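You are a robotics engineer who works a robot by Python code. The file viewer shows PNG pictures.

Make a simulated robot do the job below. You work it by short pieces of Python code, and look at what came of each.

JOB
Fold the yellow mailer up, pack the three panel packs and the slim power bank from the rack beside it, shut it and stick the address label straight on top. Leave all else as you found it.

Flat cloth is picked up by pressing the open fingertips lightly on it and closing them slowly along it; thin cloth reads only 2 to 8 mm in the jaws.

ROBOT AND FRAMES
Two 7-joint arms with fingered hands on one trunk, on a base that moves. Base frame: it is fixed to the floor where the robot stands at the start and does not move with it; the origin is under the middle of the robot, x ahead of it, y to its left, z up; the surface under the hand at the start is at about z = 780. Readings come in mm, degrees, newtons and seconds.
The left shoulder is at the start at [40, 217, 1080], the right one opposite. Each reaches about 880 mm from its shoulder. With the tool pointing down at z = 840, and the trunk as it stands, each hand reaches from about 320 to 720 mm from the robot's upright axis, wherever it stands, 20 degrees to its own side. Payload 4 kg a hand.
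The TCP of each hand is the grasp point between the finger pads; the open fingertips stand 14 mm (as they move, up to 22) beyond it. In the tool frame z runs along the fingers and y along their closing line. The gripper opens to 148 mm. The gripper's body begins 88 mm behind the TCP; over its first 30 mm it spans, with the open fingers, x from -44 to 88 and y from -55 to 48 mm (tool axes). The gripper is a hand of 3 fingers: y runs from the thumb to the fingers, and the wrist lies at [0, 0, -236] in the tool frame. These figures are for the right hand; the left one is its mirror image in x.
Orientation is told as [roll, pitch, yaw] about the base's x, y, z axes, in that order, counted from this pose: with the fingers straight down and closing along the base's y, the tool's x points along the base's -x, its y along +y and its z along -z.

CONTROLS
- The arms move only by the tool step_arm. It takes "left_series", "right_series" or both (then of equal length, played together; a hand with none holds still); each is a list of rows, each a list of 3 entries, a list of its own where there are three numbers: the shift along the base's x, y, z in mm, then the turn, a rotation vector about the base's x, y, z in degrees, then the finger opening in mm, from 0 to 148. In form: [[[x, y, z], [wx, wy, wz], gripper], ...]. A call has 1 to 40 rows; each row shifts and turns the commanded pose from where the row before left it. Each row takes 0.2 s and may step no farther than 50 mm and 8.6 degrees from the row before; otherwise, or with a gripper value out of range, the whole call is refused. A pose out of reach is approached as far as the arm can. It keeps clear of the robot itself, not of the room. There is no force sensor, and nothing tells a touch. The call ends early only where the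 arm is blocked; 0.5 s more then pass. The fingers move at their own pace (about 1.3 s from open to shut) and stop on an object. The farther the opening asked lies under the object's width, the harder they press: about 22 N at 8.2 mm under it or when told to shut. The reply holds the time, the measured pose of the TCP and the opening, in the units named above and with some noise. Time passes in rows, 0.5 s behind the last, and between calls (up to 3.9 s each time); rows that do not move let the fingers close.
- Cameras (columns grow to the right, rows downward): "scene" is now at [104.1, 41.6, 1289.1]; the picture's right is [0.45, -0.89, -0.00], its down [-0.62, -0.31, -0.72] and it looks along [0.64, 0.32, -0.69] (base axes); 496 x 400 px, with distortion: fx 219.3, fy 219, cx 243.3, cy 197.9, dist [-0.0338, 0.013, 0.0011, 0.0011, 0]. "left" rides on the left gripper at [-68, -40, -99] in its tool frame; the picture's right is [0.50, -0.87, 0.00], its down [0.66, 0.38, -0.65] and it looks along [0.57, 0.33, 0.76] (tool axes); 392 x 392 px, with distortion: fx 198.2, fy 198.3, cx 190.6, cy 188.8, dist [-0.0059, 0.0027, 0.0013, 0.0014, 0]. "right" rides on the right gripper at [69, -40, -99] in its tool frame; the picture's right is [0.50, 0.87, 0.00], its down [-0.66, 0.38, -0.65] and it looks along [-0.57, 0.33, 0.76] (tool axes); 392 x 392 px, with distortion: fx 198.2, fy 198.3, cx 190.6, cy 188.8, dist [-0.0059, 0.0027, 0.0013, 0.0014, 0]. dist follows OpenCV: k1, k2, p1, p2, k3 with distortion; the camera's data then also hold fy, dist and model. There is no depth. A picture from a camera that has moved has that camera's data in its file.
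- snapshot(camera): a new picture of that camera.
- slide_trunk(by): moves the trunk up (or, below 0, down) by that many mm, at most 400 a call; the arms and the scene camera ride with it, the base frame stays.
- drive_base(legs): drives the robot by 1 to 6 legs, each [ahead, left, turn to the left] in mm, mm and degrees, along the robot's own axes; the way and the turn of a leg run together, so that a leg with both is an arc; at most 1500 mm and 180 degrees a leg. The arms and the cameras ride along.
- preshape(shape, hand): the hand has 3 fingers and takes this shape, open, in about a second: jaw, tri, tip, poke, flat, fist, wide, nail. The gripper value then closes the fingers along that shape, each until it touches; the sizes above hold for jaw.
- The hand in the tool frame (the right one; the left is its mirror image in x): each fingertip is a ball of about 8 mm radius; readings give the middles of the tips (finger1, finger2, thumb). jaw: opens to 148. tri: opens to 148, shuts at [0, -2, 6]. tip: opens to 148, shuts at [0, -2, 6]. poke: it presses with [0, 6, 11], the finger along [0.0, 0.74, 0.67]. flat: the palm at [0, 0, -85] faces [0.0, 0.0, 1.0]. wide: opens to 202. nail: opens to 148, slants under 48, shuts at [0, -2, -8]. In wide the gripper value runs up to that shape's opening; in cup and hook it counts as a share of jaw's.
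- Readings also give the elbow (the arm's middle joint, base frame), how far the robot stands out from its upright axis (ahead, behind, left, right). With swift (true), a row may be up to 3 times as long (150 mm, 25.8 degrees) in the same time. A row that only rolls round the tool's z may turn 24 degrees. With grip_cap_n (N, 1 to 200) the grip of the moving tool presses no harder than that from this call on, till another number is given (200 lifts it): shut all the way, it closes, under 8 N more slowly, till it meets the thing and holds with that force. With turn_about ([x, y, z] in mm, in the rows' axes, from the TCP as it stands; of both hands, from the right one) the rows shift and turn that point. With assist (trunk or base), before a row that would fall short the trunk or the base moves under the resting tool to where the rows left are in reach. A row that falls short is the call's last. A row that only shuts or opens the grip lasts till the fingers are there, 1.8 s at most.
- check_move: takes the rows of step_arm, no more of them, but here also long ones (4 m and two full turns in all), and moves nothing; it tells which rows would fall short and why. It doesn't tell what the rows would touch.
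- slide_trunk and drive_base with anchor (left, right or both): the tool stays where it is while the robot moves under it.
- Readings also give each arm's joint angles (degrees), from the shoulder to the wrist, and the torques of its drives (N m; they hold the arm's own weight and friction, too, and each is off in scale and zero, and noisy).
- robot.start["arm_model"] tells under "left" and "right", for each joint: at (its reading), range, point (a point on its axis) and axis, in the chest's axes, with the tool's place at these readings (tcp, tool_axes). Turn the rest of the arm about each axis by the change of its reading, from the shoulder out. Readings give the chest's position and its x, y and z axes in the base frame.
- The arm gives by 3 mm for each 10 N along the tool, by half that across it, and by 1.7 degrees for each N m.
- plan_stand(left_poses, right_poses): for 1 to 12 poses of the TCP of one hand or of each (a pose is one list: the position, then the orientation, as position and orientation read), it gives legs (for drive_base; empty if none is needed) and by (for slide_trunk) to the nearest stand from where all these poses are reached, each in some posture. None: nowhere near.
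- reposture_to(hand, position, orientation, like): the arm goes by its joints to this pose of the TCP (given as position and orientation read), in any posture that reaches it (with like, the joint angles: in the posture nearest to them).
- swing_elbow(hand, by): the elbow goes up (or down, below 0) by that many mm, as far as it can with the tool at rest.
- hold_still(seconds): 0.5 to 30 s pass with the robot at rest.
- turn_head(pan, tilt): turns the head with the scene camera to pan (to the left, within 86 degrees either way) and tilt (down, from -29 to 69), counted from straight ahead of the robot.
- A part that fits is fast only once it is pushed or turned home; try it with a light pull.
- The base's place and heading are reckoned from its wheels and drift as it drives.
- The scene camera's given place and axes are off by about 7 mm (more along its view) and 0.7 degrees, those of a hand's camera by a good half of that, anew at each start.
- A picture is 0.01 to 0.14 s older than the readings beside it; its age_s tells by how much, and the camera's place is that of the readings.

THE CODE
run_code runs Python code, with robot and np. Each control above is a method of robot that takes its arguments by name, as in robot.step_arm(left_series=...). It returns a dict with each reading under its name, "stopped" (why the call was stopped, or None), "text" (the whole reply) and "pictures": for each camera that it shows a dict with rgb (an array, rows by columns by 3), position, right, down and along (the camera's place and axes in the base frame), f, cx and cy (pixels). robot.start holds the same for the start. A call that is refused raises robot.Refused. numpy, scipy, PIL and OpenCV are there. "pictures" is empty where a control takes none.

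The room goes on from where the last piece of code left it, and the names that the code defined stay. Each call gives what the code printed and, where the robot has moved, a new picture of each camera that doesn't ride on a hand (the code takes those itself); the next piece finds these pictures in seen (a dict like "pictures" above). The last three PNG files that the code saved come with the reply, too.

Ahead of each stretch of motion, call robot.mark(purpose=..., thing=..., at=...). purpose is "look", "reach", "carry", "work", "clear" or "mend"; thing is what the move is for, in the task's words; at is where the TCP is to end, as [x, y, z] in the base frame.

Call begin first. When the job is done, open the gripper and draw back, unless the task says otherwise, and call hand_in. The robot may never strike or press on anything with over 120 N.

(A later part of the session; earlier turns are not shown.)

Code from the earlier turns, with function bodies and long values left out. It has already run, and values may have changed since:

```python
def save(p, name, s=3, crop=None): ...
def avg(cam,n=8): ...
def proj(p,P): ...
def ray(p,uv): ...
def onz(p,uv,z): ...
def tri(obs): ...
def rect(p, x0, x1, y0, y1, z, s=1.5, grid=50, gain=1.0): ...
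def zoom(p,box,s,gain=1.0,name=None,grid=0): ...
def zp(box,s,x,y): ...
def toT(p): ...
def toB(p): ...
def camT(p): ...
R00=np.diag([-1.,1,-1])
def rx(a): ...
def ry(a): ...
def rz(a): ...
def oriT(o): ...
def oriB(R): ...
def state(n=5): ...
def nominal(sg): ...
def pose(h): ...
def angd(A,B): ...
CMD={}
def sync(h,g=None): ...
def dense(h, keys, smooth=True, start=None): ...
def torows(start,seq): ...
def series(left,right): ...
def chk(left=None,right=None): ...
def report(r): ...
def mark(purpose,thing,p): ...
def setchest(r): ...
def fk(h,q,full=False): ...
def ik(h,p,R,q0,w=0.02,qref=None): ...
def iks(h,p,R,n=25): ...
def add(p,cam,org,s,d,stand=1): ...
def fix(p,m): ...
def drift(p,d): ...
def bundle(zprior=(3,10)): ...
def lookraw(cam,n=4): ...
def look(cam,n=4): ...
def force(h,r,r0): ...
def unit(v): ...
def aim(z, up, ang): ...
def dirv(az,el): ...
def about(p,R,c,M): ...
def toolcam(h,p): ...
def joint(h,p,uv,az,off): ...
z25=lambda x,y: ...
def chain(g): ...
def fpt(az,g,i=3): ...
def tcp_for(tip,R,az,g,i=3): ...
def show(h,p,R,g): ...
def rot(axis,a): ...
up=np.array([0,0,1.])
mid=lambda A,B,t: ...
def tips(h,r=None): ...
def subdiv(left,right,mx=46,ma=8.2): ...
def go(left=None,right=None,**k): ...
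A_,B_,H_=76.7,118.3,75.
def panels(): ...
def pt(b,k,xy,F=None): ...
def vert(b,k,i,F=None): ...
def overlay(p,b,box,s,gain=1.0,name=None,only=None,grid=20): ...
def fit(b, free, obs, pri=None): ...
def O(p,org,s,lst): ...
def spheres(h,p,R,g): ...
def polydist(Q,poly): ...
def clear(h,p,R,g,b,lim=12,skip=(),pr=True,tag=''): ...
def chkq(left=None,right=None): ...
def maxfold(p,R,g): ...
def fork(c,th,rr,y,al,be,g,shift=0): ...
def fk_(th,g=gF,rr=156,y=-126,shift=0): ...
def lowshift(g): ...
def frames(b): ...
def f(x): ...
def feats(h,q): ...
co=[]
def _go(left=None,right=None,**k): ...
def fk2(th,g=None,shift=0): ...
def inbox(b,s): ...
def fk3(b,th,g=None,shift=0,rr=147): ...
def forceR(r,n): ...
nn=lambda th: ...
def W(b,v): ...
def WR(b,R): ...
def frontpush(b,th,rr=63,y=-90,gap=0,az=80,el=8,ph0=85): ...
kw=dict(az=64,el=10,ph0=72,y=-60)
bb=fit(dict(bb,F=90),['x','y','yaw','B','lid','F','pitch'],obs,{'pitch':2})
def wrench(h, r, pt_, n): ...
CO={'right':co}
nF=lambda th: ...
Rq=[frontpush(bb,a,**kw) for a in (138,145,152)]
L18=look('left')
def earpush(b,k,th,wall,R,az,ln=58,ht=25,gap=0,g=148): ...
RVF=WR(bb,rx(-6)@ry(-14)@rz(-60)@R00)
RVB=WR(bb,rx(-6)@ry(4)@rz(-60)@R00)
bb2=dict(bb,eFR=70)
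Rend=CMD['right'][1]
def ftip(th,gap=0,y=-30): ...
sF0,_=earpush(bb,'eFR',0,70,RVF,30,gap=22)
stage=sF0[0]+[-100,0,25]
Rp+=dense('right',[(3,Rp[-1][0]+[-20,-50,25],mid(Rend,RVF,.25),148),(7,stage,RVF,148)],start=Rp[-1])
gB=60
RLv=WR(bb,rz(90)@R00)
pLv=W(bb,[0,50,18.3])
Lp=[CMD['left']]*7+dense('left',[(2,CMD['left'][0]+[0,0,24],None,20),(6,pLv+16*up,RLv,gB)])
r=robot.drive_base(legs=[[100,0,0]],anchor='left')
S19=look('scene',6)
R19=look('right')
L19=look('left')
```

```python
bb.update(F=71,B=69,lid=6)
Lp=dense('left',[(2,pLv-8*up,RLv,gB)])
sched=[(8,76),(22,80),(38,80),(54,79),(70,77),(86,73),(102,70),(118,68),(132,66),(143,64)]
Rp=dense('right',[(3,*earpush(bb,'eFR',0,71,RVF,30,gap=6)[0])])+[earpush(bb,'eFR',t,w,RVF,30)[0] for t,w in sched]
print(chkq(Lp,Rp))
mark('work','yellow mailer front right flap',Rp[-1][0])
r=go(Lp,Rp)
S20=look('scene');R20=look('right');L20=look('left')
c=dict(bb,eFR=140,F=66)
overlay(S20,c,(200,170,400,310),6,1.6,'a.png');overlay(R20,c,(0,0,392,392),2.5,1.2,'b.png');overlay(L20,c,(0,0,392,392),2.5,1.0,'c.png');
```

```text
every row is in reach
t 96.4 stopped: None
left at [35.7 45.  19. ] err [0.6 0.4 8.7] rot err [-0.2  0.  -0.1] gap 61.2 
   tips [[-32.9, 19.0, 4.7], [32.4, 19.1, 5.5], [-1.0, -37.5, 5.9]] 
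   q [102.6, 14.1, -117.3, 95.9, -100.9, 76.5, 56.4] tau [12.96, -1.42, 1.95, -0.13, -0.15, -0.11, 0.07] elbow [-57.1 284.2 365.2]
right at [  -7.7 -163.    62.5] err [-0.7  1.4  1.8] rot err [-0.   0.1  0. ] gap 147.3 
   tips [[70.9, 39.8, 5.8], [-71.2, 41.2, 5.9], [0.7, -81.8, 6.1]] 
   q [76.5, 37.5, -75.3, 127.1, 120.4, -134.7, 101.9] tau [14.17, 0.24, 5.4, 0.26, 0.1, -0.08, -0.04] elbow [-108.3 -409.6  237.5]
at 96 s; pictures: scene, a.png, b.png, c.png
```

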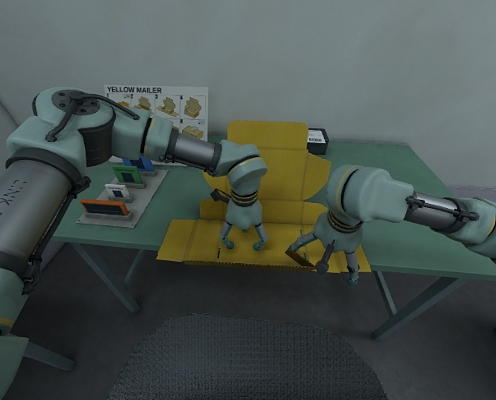

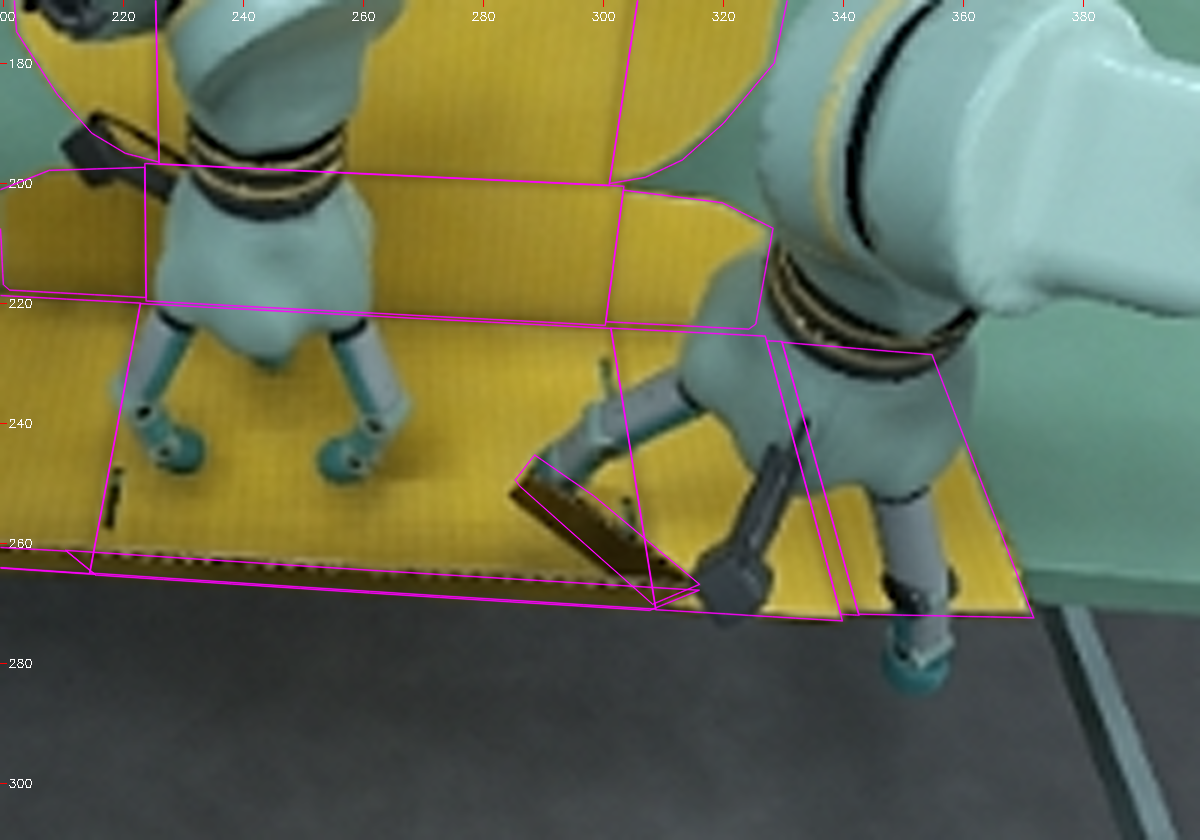

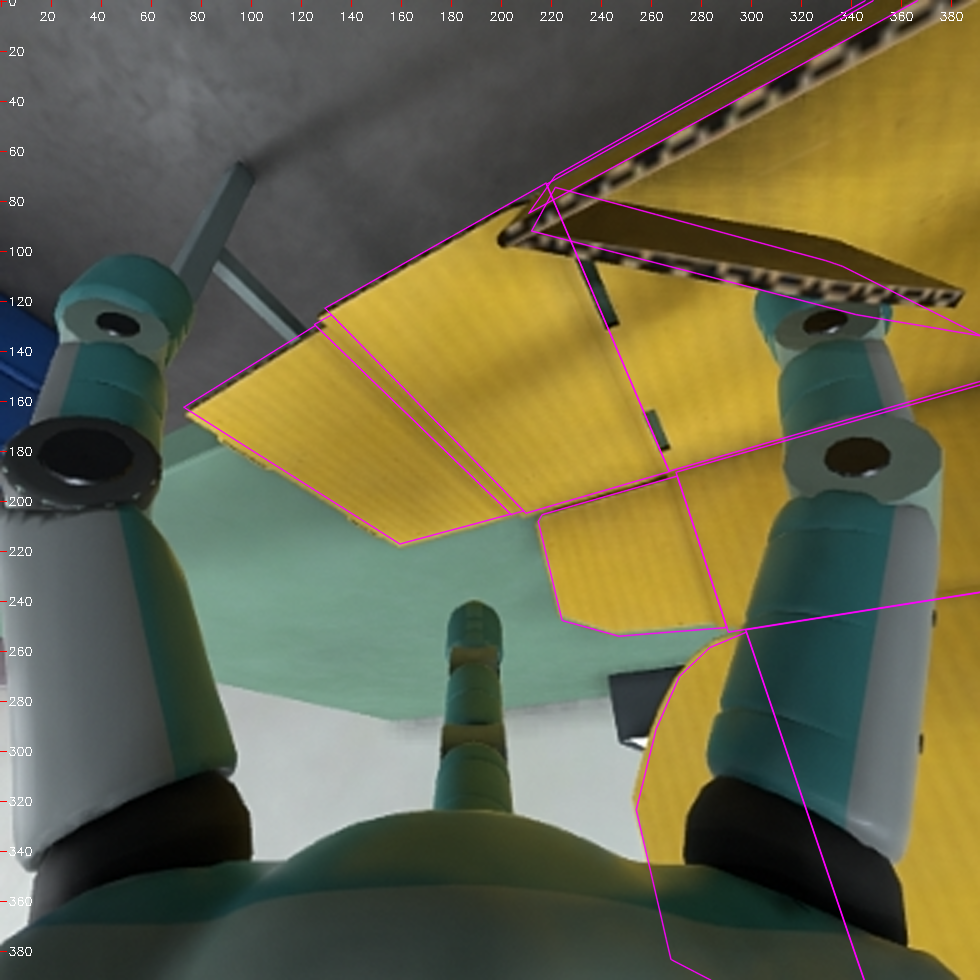

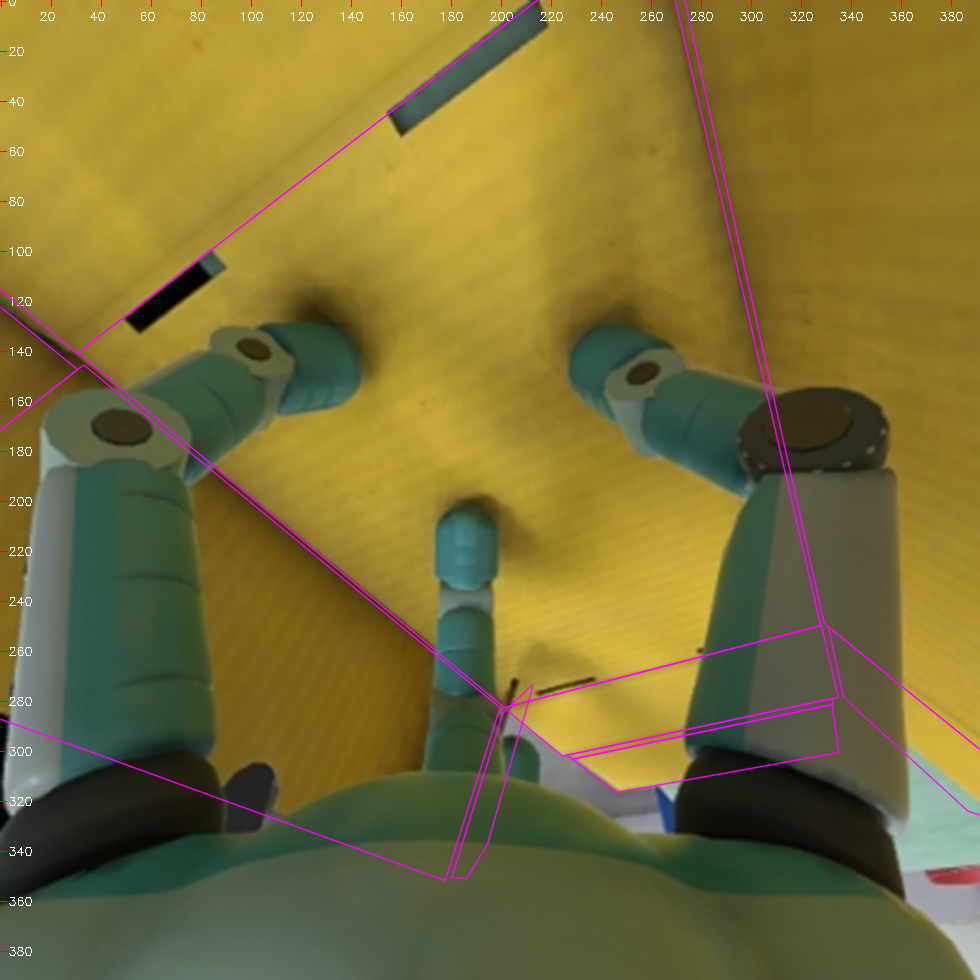

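```python
Rp=[earpush(bb,'eFR',t,w,RVF,30)[0] for t,w in ((152,64),(160,62))]
r=go(None,Rp)
R20=look('right',2);overlay(R20,dict(bb,eFR=160,F=64),(0,0,392,392),2.5,1.2,'c.png')
RVB=WR(bb,rz(-15)@rx(-6)@ry(4)@rz(-60)@R00)
Rp=[earpush(bb,'eFR',t,w,RVF,30)[0] for t,w in ((146,66),(126,68),(104,70),(82,71),(60,71))]
k1=tcp_for(W(bb,[5,-205,34]),mid(RVF,RVB,.3),30,148);k2=tcp_for(W(bb,[95,-213,28]),RVB,30,148)
sB0=earpush(bb,'eBR',0,69,RVB,30,gap=20)[0]
Rp+=dense('right',[(2,k1,mid(RVF,RVB,.3),148),(3,k2,RVB,148),(2,sB0[0]+[0,-22,0],RVB,148),(1,*sB0)],start=Rp[-1])
for s in Rp[5:]: clear('right',*s,dict(bb,eFR=75),14)
print(chkq(None,Rp))
mark('reach','yellow mailer back right flap',Rp[-1][0])
r=go(None,Rp)
S21=look('scene');R21=look('right')
c=dict(bb,eFR=80)
overlay(S21,c,(200,170,400,310),6,1.6,'a.png');overlay(R21,c,(0,0,392,392),2.5,1.2,'b.png');
```

```text
t 97.5 stopped: None
left at [35.7 44.8 17.2] err [0.6 0.1 6.9] rot err [ 0.3  0.  -0.1] gap 60.8 
   tips [[-32.2, 19.1, 5.5], [32.4, 19.1, 5.5], [-1.0, -37.5, 5.9]] 
   q [102.7, 13.9, -117.5, 95.7, -100.8, 76.8, 56.3] tau [12.7, -1.1, 2.4, -0.04, -0.17, -0.27, 0.08] elbow [-57.2 283.7 368. ]
right at [ -20.6 -150.5   55.5] err [-0.1  2.8  0.1] rot err [-0.1  0.2  0.1] gap 147.7 
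   tips [[71.2, 40.8, 6.0], [-71.2, 41.2, 5.9], [0.7, -81.8, 6.1]] 
   q [77.2, 36.2, -77.5, 129.3, 120.1, -134.1, 105.6] tau [14.01, 0.32, 5.43, 1.04, 0.14, -0.02, -0.04] elbow [ -99.7 -402.5  239.9]
 right [  20. -275.   52.] {}
 right [  43. -291.   48.] {}
 right [  71. -293.   46.] {}
 right [  99. -294.   45.] {}
 right [ 120. -294.   43.] {}
 right [ 134. -288.   36.] {'table': 'f30_tip 12'}
 right [ 140. -276.   31.] {'eBR': 'f30_mid 10', 'table': 'f30_tip 7'}
 right [ 140. -254.   31.] {'eBR': 'f30_mid 5', 'table': 'f30_tip 7'}
every row is in reach
t 100.8 stopped: None
left at [34.9 44.8 18. ] err [-0.2  0.1  7.7] rot err [-0.1  0.  -0.2] gap 61.0 
   tips [[-32.9, 18.7, 6.7], [32.4, 19.1, 5.5], [-1.0, -37.5, 5.9]] 
   q [103.0, 14.1, -117.3, 96.0, -100.7, 76.8, 56.3] tau [12.41, -0.62, 2.3, -0.07, -0.24, -0.25, 0.11] elbow [-55.8 286.1 364.9]
right at [ 138.8 -254.    31.8] err [-1.4 -0.   1.1] rot err [-0.1 -0.   0.2] gap 147.4 
   tips [[71.2, 40.8, 6.0], [-71.2, 41.2, 5.9], [0.7, -81.8, 6.1]] 
   q [75.4, 29.4, -66.0, 68.7, 122.4, -137.1, 69.9] tau [18.77, 0.65, 4.73, 1.98, 0.24, 0.0, 0.06] elbow [ -84.5 -366.   226.7]
at 101 s; pictures: scene, c.png, a.png, b.png
```

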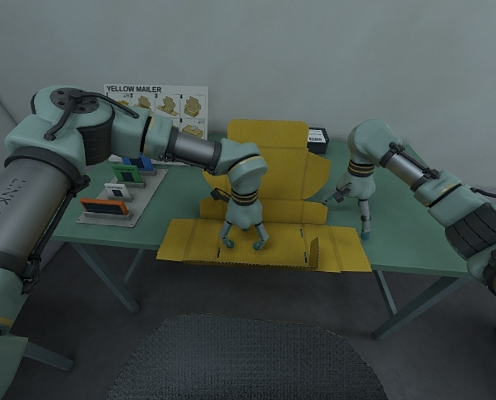

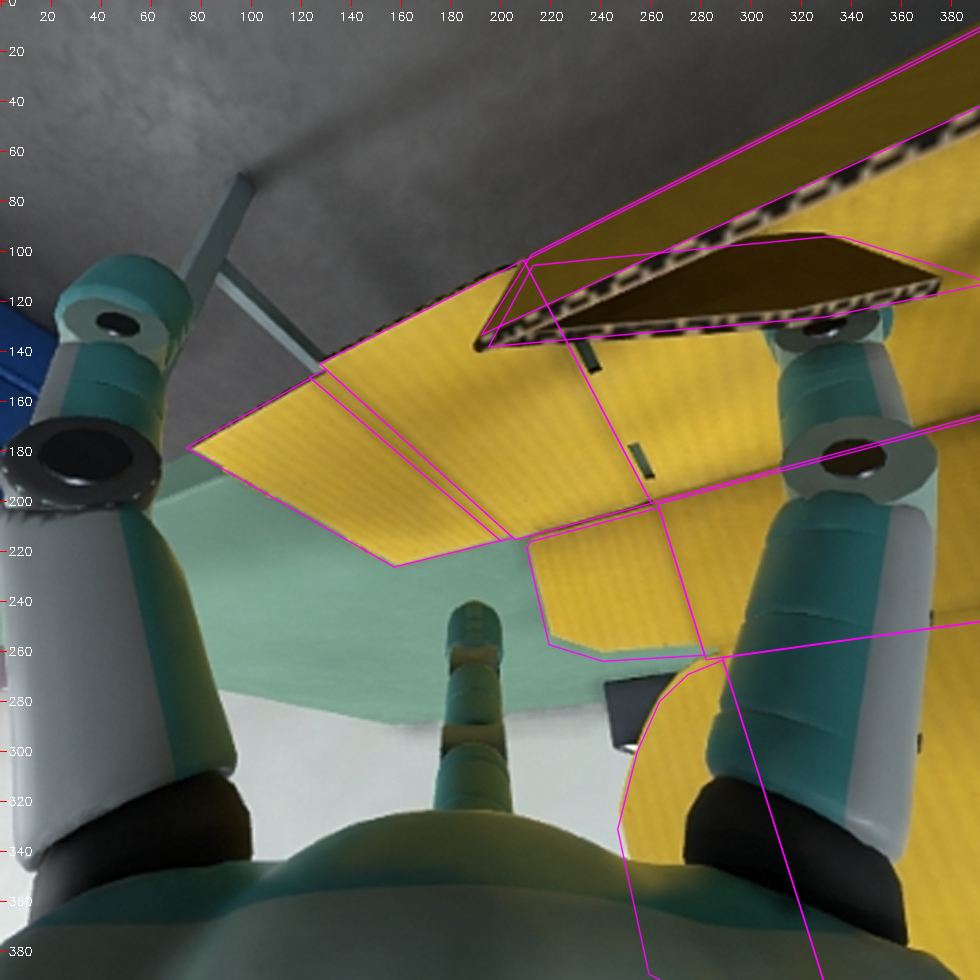

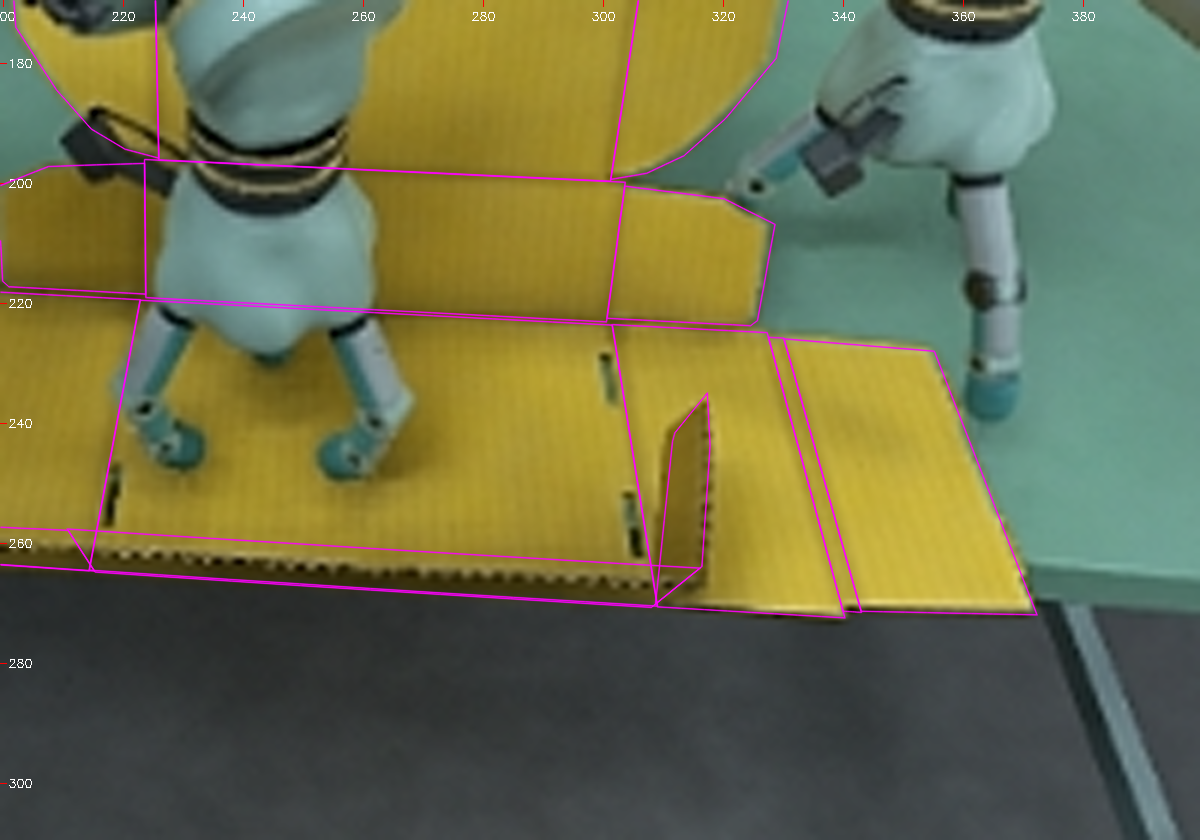

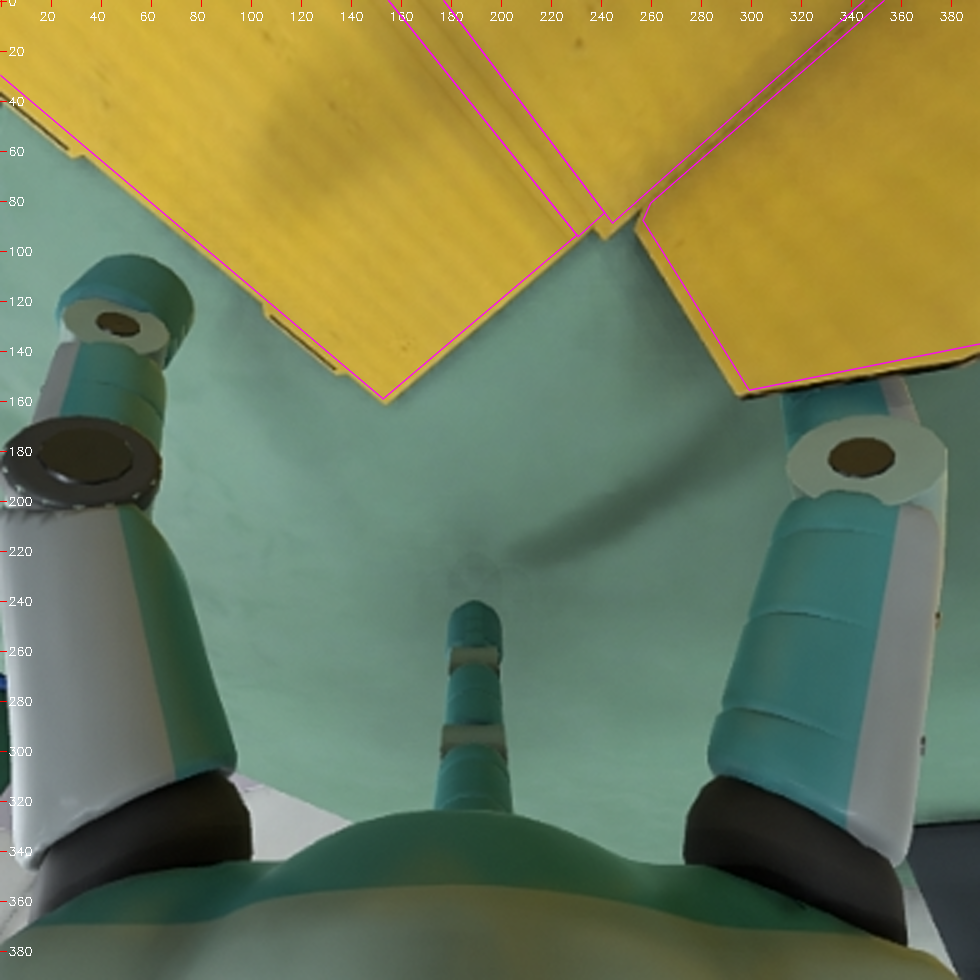

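```python
bb.update(eFR=80,F=68)
sched=[(4,76),(14,82),(28,84),(44,83),(60,80),(76,76),(92,72),(108,68),(124,65),(138,63),(150,61),(160,59)]
Rp=[earpush(bb,'eBR',t,w,RVB,30)[0] for t,w in sched]
for (t,w),s in list(zip(sched,Rp))[::3]+[(sched[-1],Rp[-1])]: clear('right',*s,dict(bb,eBR=t,B=w),12,tag=t);
clear('left',pLv,RLv,gB,dict(bb,B=86),15)
mark('work','yellow mailer back right flap',Rp[-1][0])
r=go(None,Rp)
S22=look('scene');R22=look('right')
c=dict(bb,eBR=158,B=60)
overlay(S22,c,(180,110,400,310),5,1.6,'a.png');overlay(R22,c,(0,0,392,392),2.5,1.2,'b.png');
```

```text
4 right [ 115. -255.   41.] {'eBR': 'f30_mid -9'}
44 right [  73. -249.   48.] {'eBR': 'f30_mid -1'}
92 right [  51. -209.   61.] {'eBR': 'f30_tip 0'}
138 right [  66. -164.   63.] {'eBR': 'f30_tip 0'}
160 right [  83. -147.   56.] {'eBR': 'f30_tip 0'}
 left [35. 45. 18.] {'base': 'f30_tip 1', 'B': 'f-90_prox 11', 'table': 'f30_tip 3'}
t 103.8 stopped: None
left at [34.7 44.9 18.2] err [-0.4  0.2  7.9] rot err [ 0.   0.1 -0.2] gap 60.7 
   tips [[-32.9, 18.7, 6.7], [32.4, 19.1, 5.5], [-1.0, -37.5, 5.9]] 
   q [102.9, 14.0, -117.4, 95.9, -100.7, 76.8, 56.3] tau [12.52, -0.23, 2.22, -0.38, -0.24, -0.32, 0.14] elbow [-59.3 286.1 368.9]
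right at [  82.4 -145.2   58.1] err [-0.4  2.3  1.6] rot err [ 0.1 -0.   0.1] gap 147.4 
   tips [[71.4, 40.5, 6.1], [-71.2, 41.2, 5.9], [0.7, -81.8, 6.1]] 
   q [81.0, 25.6, -76.1, 85.3, 132.7, -134.5, 91.8] tau [17.14, -0.25, 5.54, 1.23, 0.11, 0.09, -0.02] elbow [ -72.2 -340.9  256.1]
at 104 s; pictures: scene, a.png, b.png
```

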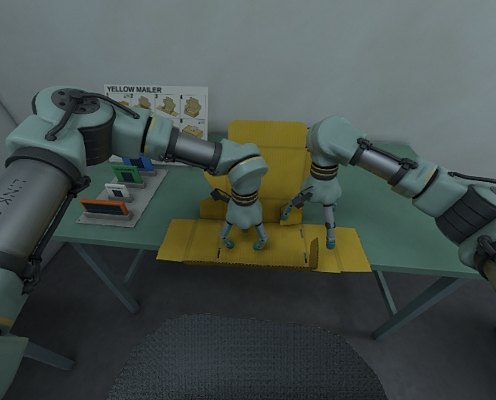

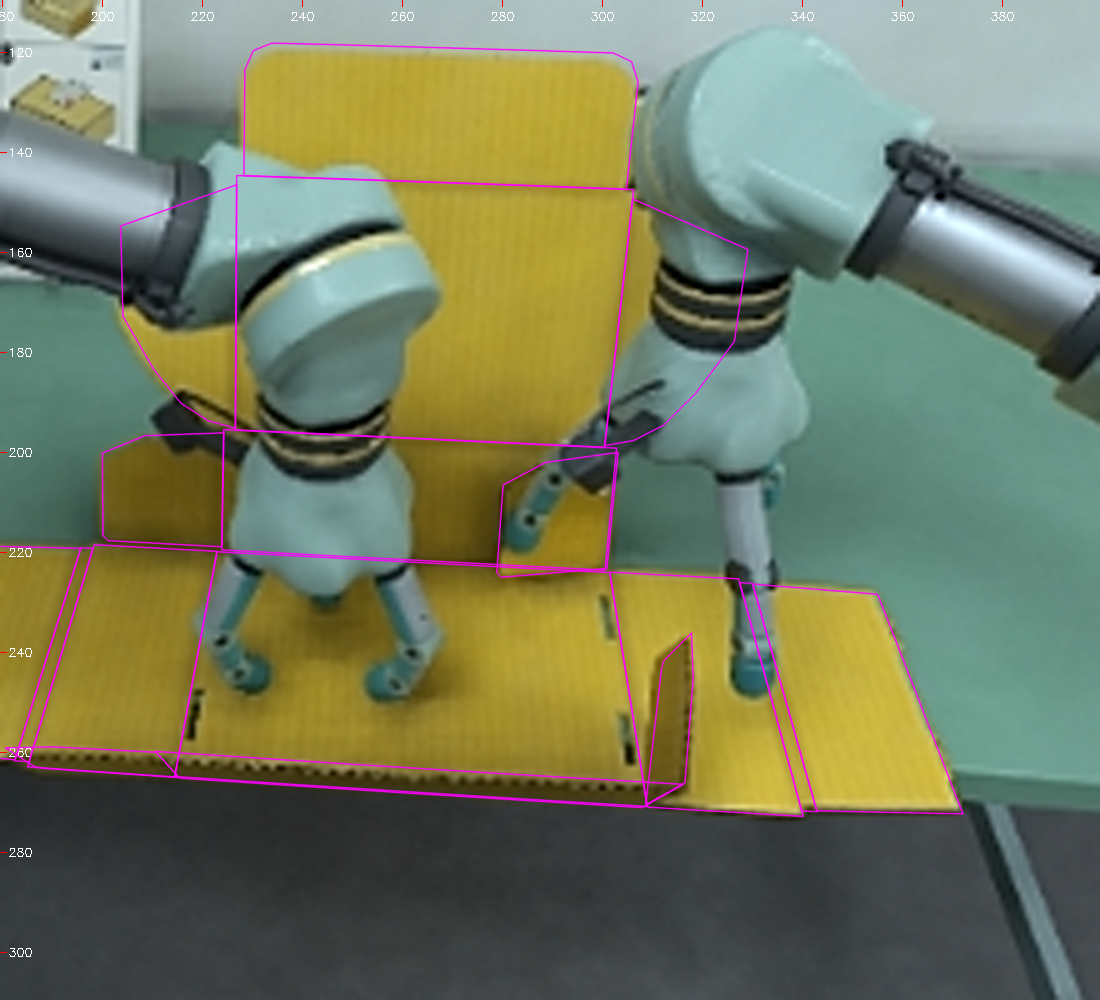

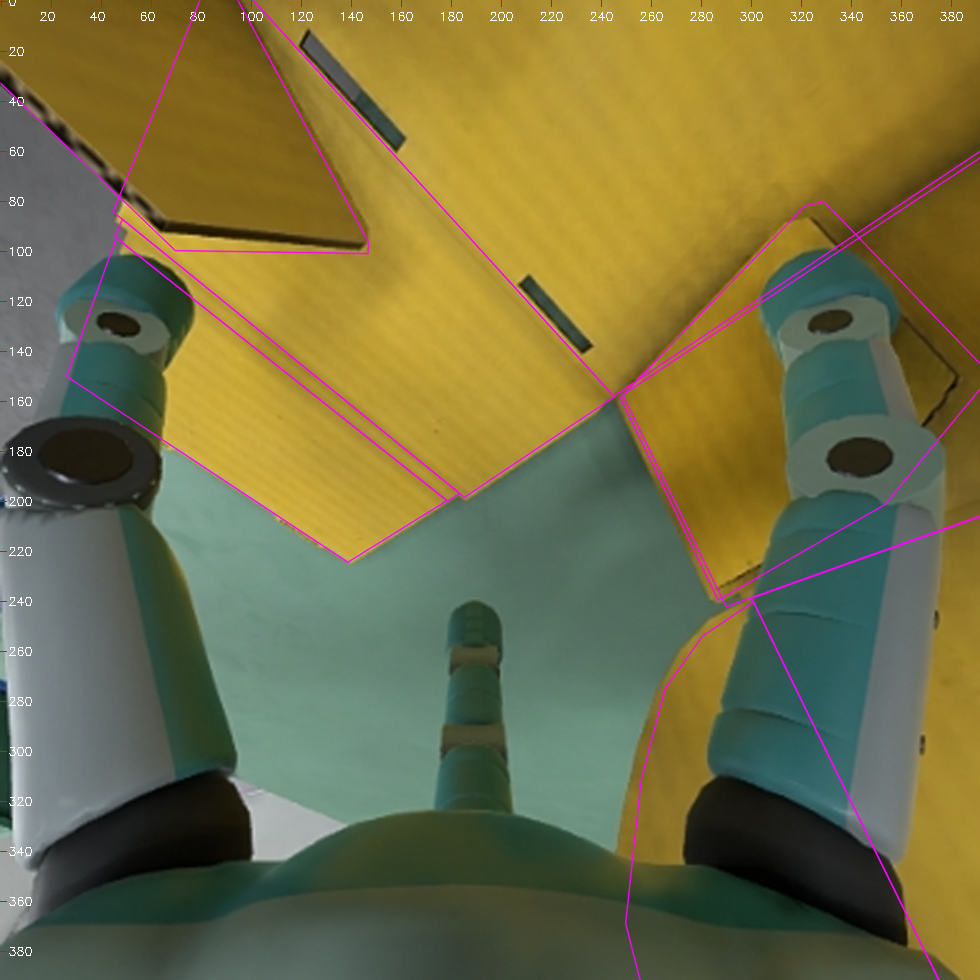

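```python
def sidecfg(b,sd,phi,psi,fr=.5):
    c=dict(b);c['o'+sd]=phi;c['s'+sd]=psi*fr;c['i'+sd]=psi*(1-fr);return c
def sidepose(b,sd,phi,psi,xb,s,az,el,g,finger,gap=0,roll=0):
    t=1 if sd=='L' else -1;c=sidecfg(b,sd,phi,psi)
    tip=pt(c,'i'+sd,(xb,t*(202+s),-(2.5+9+gap)))
    z=dirv(-t*az,el);e=np.array([0,-t,0.]);hz_=dirv(-t*az,0)
    R=aim(z,np.cos(np.radians(el))*up+np.sin(np.radians(el))*hz_,finger);R=rot(z,-t*roll)@R
    R=WR(b,R);return (tcp_for(tip,R,finger,g),R,g),c
# phi, psi, xb, s, az, el, g, roll
SCH=[(0,0,-58,55,35,12,148,10),(6,0,-58,55,35,16,148,10),(14,0,-58,55,38,23,148,10),(23,0,-57,55,42,31,148,8),(32,0,-54,55,47,39,148,6),(41,0,-48,55,53,46,148,4),(50,0,-40,55,60,53,148,2),(59,0,-31,55,67,59,148,0),(68,0,-22,55,74,64,148,0),(77,0,-13,55,81,68,148,0),(85,0,-6,55,87,70,148,0),(91,4,0,55,90,71,148,0),
(91,20,0,55,90,71,148,0),(91,38,0,55,90,71,148,0),(91,56,0,54,90,70,138,0),(91,74,0,53,90,69,124,0),(91,90,0,52,90,68,112,0)]
def rollpose(b,sd,psi,s,el,finger,press=0,phi=90,xb=0):
    # opening chosen so that the two trailing fingertips lie on the outer wall
    t=1 if sd=='L' else -1
    for g in np.arange(148,-1,-.5):
        p,c=sidepose(b,sd,phi,psi,xb,s,90,el,g,finger);o=[a for a in (30,150,-90) if a!=finger][0]
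        q=(p[0]+p[1]@fpt(o,g)-[b['x'],b['y'],0])@rz(b['yaw'])
        if t*q[1]<=B_+2.5+9+.5-press: return p,c
    return p,c
bb.update(eBR=80,B=68)
Rs=[]
for phi,psi,xb,s,az,el,g,ro in SCH:
    p,c=sidepose(bb,'R',phi,psi,xb,s,az,el,g,30,roll=ro);Rs.append(p)
    if phi>50:c.update(eBR=90,eFR=90)
    clear('right',*p,c,14,tag=(phi,psi))
for psi,s,el in ((90,52,68),(105,52,69),(120,52,72),(135,52,76),(150,52,81),(165,52,86),(180,52,90)):
    p,c=rollpose(bb,'R',psi,s,el,30);c.update(eBR=90,eFR=90,F=80,B=80);clear('right',*p,c,10,tag=(psi,p[2]));clear('left',pLv,RLv,gB,c,20,skip=('base','B'))
    C1,r1,_=spheres('right',*p);C2,r2,_=spheres('left',pLv,RLv,gB);print('   hands',(np.linalg.norm(C1[:,None]-C2[None],axis=2)-r1[:,None]-r2[None]).min())
show('right',*Rs[0])
```

```text
(0, 0) right [ -40. -266.  -86.] {'iR': 'f30_tip -1', 'table': 'f150_tip -1'}
(6, 0) right [ -44. -270.  -69.] {'iR': 'f30_tip -2', 'table': 'f150_tip 7'}
(14, 0) right [ -51. -276.  -46.] {'iR': 'f30_tip -2'}
(23, 0) right [ -54. -282.  -19.] {'iR': 'f30_mid -3'}
(32, 0) right [ -53. -286.    8.] {'iR': 'f30_mid -3', 'table': 'f150_tip 13'}
(41, 0) right [ -45. -286.   34.] {'iR': 'f30_mid -1', 'table': 'f150_tip -1'}
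(50, 0) right [ -32. -283.   58.] {'iR': 'f30_tip 0'}
(59, 0) right [ -15. -275.   80.] {'iR': 'f30_tip 0'}
(68, 0) right [   2. -261.   98.] {'iR': 'f30_tip 0'}
(77, 0) right [  19. -245.  112.] {'iR': 'f30_tip 0'}
(85, 0) right [  33. -227.  119.] {'iR': 'f30_tip 0'}
(91, 4) right [  43. -209.  123.] {'iR': 'f30_tip 0'}
(91, 20) right [  42. -192.  123.] {'iR': 'f30_tip 0'}
(91, 38) right [  42. -174.  117.] {'iR': 'f30_tip 0'}
(91, 56) right [  41. -154.  106.] {'iR': 'f30_tip 0'}
(91, 74) right [  41. -137.   93.] {'iR': 'f30_tip 0'}
(91, 90) right [  40. -126.   79.] {'iR': 'f30_tip 0'}
(90, np.float64(84.0)) right [  40. -114.   85.] {'eFR': 'f-90_tip 2', 'eBR': 'f150_tip 2', 'oR': 'f-90_tip -1', 'sR': 'f-90_tip 5', 'iR': 'f30_tip 0'}
 left [35. 45. 18.] {'table': 'f30_tip 3'}
   hands 51.09546168050504
(105, np.float64(86.5)) right [  40. -114.   71.] {'eFR': 'f-90_tip 2', 'eBR': 'f150_tip 2', 'oR': 'f-90_tip -1', 'iR': 'f30_tip 0'}
 left [35. 45. 18.] {'table': 'f30_tip 3'}
   hands 46.9697735901821
(120, np.float64(82.0)) right [  40. -114.   60.] {'eFR': 'f-90_tip 2', 'eBR': 'f150_tip 2', 'oR': 'f-90_tip -1', 'iR': 'f30_tip 0'}
 left [35. 45. 18.] {'table': 'f30_tip 3'}
   hands 45.354597192598874
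(135, np.float64(73.0)) right [  40. -115.   50.] {'eFR': 'f-90_tip 2', 'eBR': 'f150_tip 2', 'oR': 'f-90_tip -1', 'iR': 'f30_tip 0'}
 left [35. 45. 18.] {'table': 'f30_tip 3'}
   hands 45.29624156654698
(150, np.float64(60.0)) right [  40. -118.   44.] {'eFR': 'f-90_tip 2', 'eBR': 'f150_tip 2', 'oR': 'f-90_tip -1', 'iR': 'f30_tip 0'}
 left [35. 45. 18.] {'table': 'f30_tip 3'}
   hands 48.0633276624184
(165, np.float64(44.5)) right [  40. -121.   38.] {'eFR': 'f-90_tip 2', 'eBR': 'f150_tip 2', 'oR': 'f-90_tip -1', 'iR': 'f30_tip 0'}
 left [35. 45. 18.] {'table': 'f30_tip 3'}
   hands 48.893531404559
(180, np.float64(27.0)) right [  40. -125.   34.] {'eFR': 'f-90_tip 2', 'eBR': 'f150_tip 2', 'oR': 'f-90_tip -1', 'iR': 'f30_tip 0'}
 left [35. 45. 18.] {'table': 'f30_tip 3'}
   hands 52.67808547712359
  finger 30 [ -13.3 -264.    -7.9] [ -30.6 -276.3   -6.4] [ -59.8 -295.4  -11.6] [-103.  -321.3  -30.6]
  finger 150 [  -6.5 -319.6 -138.4] [ -24.  -329.8 -132.1] [ -54.2 -340.4 -117.4] [ -99.9 -346.3  -89.5]
  finger -90 [ -86.1 -204.5 -114.3] [-100.7 -218.9 -108.9] [-118.8 -247.1  -97.9] [-135.8 -294.4  -78.6]
  cam [-152.  -273.5  -13.3] wrist [-224.9 -404.4  -36.5]
at 104 s; pictures: none, as the robot has not moved
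```

```python
SCH=[(0,0,-58,55,28,12,148,24),(6,0,-58,55,29,16,148,22),(14,0,-58,55,31,23,148,19),(23,0,-58,55,35,30,148,15),(32,0,-58,55,41,37,148,10),(41,0,-57,55,48,44,148,5),(50,0,-53,55,55,51,148,0),(59,0,-42,55,62,57,148,0),(68,0,-30,55,69,62,148,0),(76,0,-19,55,76,66,148,0),(83,0,-9,55,83,69,148,0),(88,0,-2,55,88,71,148,0),(91,6,0,55,90,71,148,0),
(91,20,0,55,90,71,148,0),(91,38,0,55,90,71,140,0),(91,56,0,54,90,70,126,0),(91,74,0,53,90,69,108,0),(91,90,0,52,90,68,94,0)]
Rs=[]
for phi,psi,xb,s,az,el,g,ro in SCH:
    p,c=sidepose(bb,'R',phi,psi,xb,s,az,el,g,30,roll=ro);Rs.append(p)
    if phi>50:c.update(eBR=90,eFR=90)
    clear('right',*p,c,14,tag=(phi,psi))
pre=sidepose(bb,'R',0,0,-58,55,28,12,148,30,gap=14,roll=24)[0]
Rp=[earpush(bb,'eBR',t,w,RVB,30)[0] for t,w in ((146,63),(126,65),(104,67),(82,68),(60,68))]
p0=Rp[-1]
k1=tcp_for(W(bb,[35,-215,50]),mid(RVB,pre[1],.12),30,148)
k2=tcp_for(W(bb,[-100,-275,75]),mid(RVB,pre[1],.6),30,148)
Rp+=dense('right',[(2,k1,mid(RVB,pre[1],.12),148),(6,k2,mid(RVB,pre[1],.6),148),(5,pre[0]+[-42,-5,0],pre[1],148),(2,*pre)],start=p0)
for s in Rp[5:]: clear('right',*s,bb,16)
Rr=[rollpose(bb,'R',psi,s,el,30)[0] for psi,s,el in ((105,52,69),(120,52,72),(135,52,76),(150,52,81),(165,52,86),(180,52,90))]
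print(chkq(None,Rp+Rs+Rr))
```

```text
(0, 0) right [ -49. -246.  -80.] {'iR': 'f30_tip -1', 'table': 'f30_tip 6'}
(6, 0) right [ -52. -252.  -65.] {'iR': 'f30_tip -2', 'table': 'f30_tip 8'}
(14, 0) right [ -58. -260.  -43.] {'iR': 'f30_tip -3'}
(23, 0) right [ -62. -268.  -18.] {'iR': 'f30_tip -3'}
(32, 0) right [ -63. -275.    7.] {'iR': 'f30_mid -3'}
(41, 0) right [ -58. -280.   32.] {'iR': 'f30_mid -1'}
(50, 0) right [ -47. -280.   56.] {'iR': 'f30_tip 0'}
(59, 0) right [ -31. -271.   77.] {'iR': 'f30_tip 0'}
(68, 0) right [ -12. -259.   95.] {'iR': 'f30_tip 0'}
(76, 0) right [   6. -245.  108.] {'iR': 'f30_tip 0'}
(83, 0) right [  25. -231.  117.] {'iR': 'f30_tip 0'}
(88, 0) right [  39. -220.  122.] {'iR': 'f30_tip 0'}
(91, 6) right [  43. -207.  123.] {'iR': 'f30_tip 0'}
(91, 20) right [  42. -192.  123.] {'iR': 'f30_tip 0'}
(91, 38) right [  42. -170.  119.] {'iR': 'f30_tip 0'}
(91, 56) right [  41. -148.  108.] {'iR': 'f30_tip 0'}
(91, 74) right [  41. -129.   96.] {'iR': 'f30_tip 0'}
(91, 90) right [  40. -117.   82.] {'eFR': 'f-90_tip 8', 'eBR': 'f150_tip 8', 'oR': 'f-90_tip 6', 'sR': 'f150_tip 13', 'iR': 'f30_tip 0'}
 right [  61. -274.   54.] {}
 right [  49. -296.   50.] {}
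 right [  29. -303.   46.] {}
 right [  -2. -309.   42.] {'table': 'f150_tip 13'}
 right [ -38. -314.   38.] {'table': 'f150_tip 4'}
 right [ -71. -317.   34.] {}
 right [ -95. -319.   28.] {}
 right [-105. -320.   21.] {}
 right [-104. -313.    4.] {}
 right [-103. -297.  -25.] {}
 right [-100. -278.  -57.] {}
 right [ -96. -260.  -83.] {}
 right [ -91. -251.  -94.] {}
 right [ -75. -247.  -94.] {}
 right [ -49. -246.  -94.] {'iR': 'f30_tip 13', 'table': 'f30_tip 6'}
every row is in reach
at 104 s; pictures: scene
```

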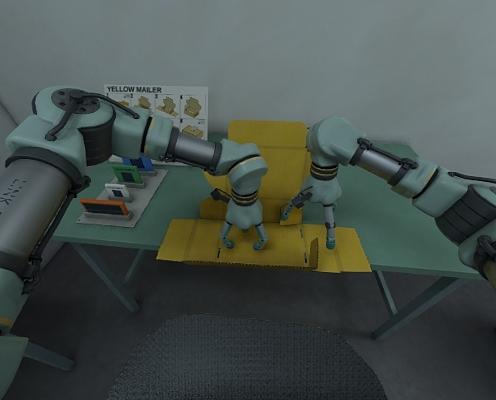

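```python
Rp=Rp[:5]
k1=tcp_for(W(bb,[35,-215,62]),mid(RVB,pre[1],.1),30,148)
k2=tcp_for(W(bb,[-105,-272,92]),mid(RVB,pre[1],.55),30,148)
Rp+=dense('right',[(2,k1,mid(RVB,pre[1],.1),148),(6,k2,mid(RVB,pre[1],.55),148),(5,pre[0]+[-42,-5,0],pre[1],148),(2,*pre)],start=p0)
for s in Rp[5:]: 
    o=clear('right',*s,bb,16,pr=False)
    if o: print(s[0],o)
mark('reach','yellow mailer right side wall',pre[0])
r=go(None,Rp);print(tips('right'))
S23=look('scene');R23=look('right');L23=look('left')
overlay(S23,bb,(180,110,430,340),5,1.6,'a.png');overlay(R23,bb,(0,0,392,392),2.5,1.2,'b.png');overlay(L23,bb,(0,0,392,392),2.5,1.0,'c.png');
```

```text
[ -48.5 -245.8  -93.9] {'iR': 'f30_tip 13', 'table': 'f30_tip 6'}
!! time_s: 109.2
left_position: [419.4, 362.8, 798.4]
left_orientation: [0.1, 0.0, 74.6]
left_finger_gap: 60.6
left_shape: jaw
left_fingertips: [[-32.9, 18.7, 6.7], [32.4, 19.1, 5.5], [-1.0, -37.5, 5.9]]
left_joint angles: [102.6, 13.9, -117.4, 95.4, -100.6, 76.8, 55.8]
left_joint torques: [12.43, -0.77, 1.87, 0.11, -0.09, -0.17, 0.07]
left_elbow: [399.6, 619.3, 1148.0]
right_position: [201.4, 114.4, 700.9]
right_orientation: [27.3, 68.8, -133.9]
right_finger_gap: 147.3
right_shape: jaw
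right_fingertips: [[70.0, 40.8, 6.2], [-71.2, 41.2, 5.9], [0.7, -81.8, 6.1]]
right_joint angles: [-19.9, -0.2, 37.9, 122.4, 103.2, -88.6, 39.2]
right_joint torques: [-0.34, 2.83, 0.4, 5.02, 0.81, 0.6, 0.02]
right_elbow: [-187.2, 262.3, 731.4]
right hand out of reach, approached as far as the arm can: row 22 (row 22: the arm would meet the robot's body; short by 9.0 mm and 5.0 degrees)
right joints allow a turn about the tool's z of: [130.0, 0.0]
trunk travel left (down, up): [-250.0, 255.0]
robot x, y, heading: [-56.8, 470.2, -16.9]
stands out: [563.0, 276.0, 348.0, 450.0]
chest position: [-57.0, 466.9, 1079.3]
chest axes: [[0.9567, -0.2911, -0.0017], [0.2911, 0.9567, 0.0005], [0.0015, -0.001, 1.0]]
head pan, tilt: [5.0, 41.9]
t 109.2 stopped: None
left at [34.8 44.8 18.2] err [-0.4  0.1  7.9] rot err [-0.   0.  -0.2] gap 60.6 
   tips [[-32.9, 18.7, 6.7], [32.4, 19.1, 5.5], [-1.0, -37.5, 5.9]] 
   q [102.6, 13.9, -117.4, 95.4, -100.6, 76.8, 55.8] tau [12.43, -0.77, 1.87, 0.11, -0.09, -0.17, 0.07] elbow [-56.3 283.4 368. ]
right at [ -99.1 -257.9  -79.2] err [-50.6 -12.1  14.7] rot err [-6.9  3.6  5.6] gap 147.3 
   tips [[70.0, 40.8, 6.2], [-71.2, 41.2, 5.9], [0.7, -81.8, 6.1]] 
   q [-19.9, -0.2, 37.9, 122.4, 103.2, -88.6, 39.2] tau [-0.34, 2.83, 0.4, 5.02, 0.81, 0.6, 0.02] elbow [-512.2 -230.3  -48.6]
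[[ -58.3 -263.9   -9.2]
 [ -81.3 -309.9 -140.7]
 [-143.4 -190.4  -94. ]]
at 109 s; pictures: scene, a.png, b.png, c.png
```

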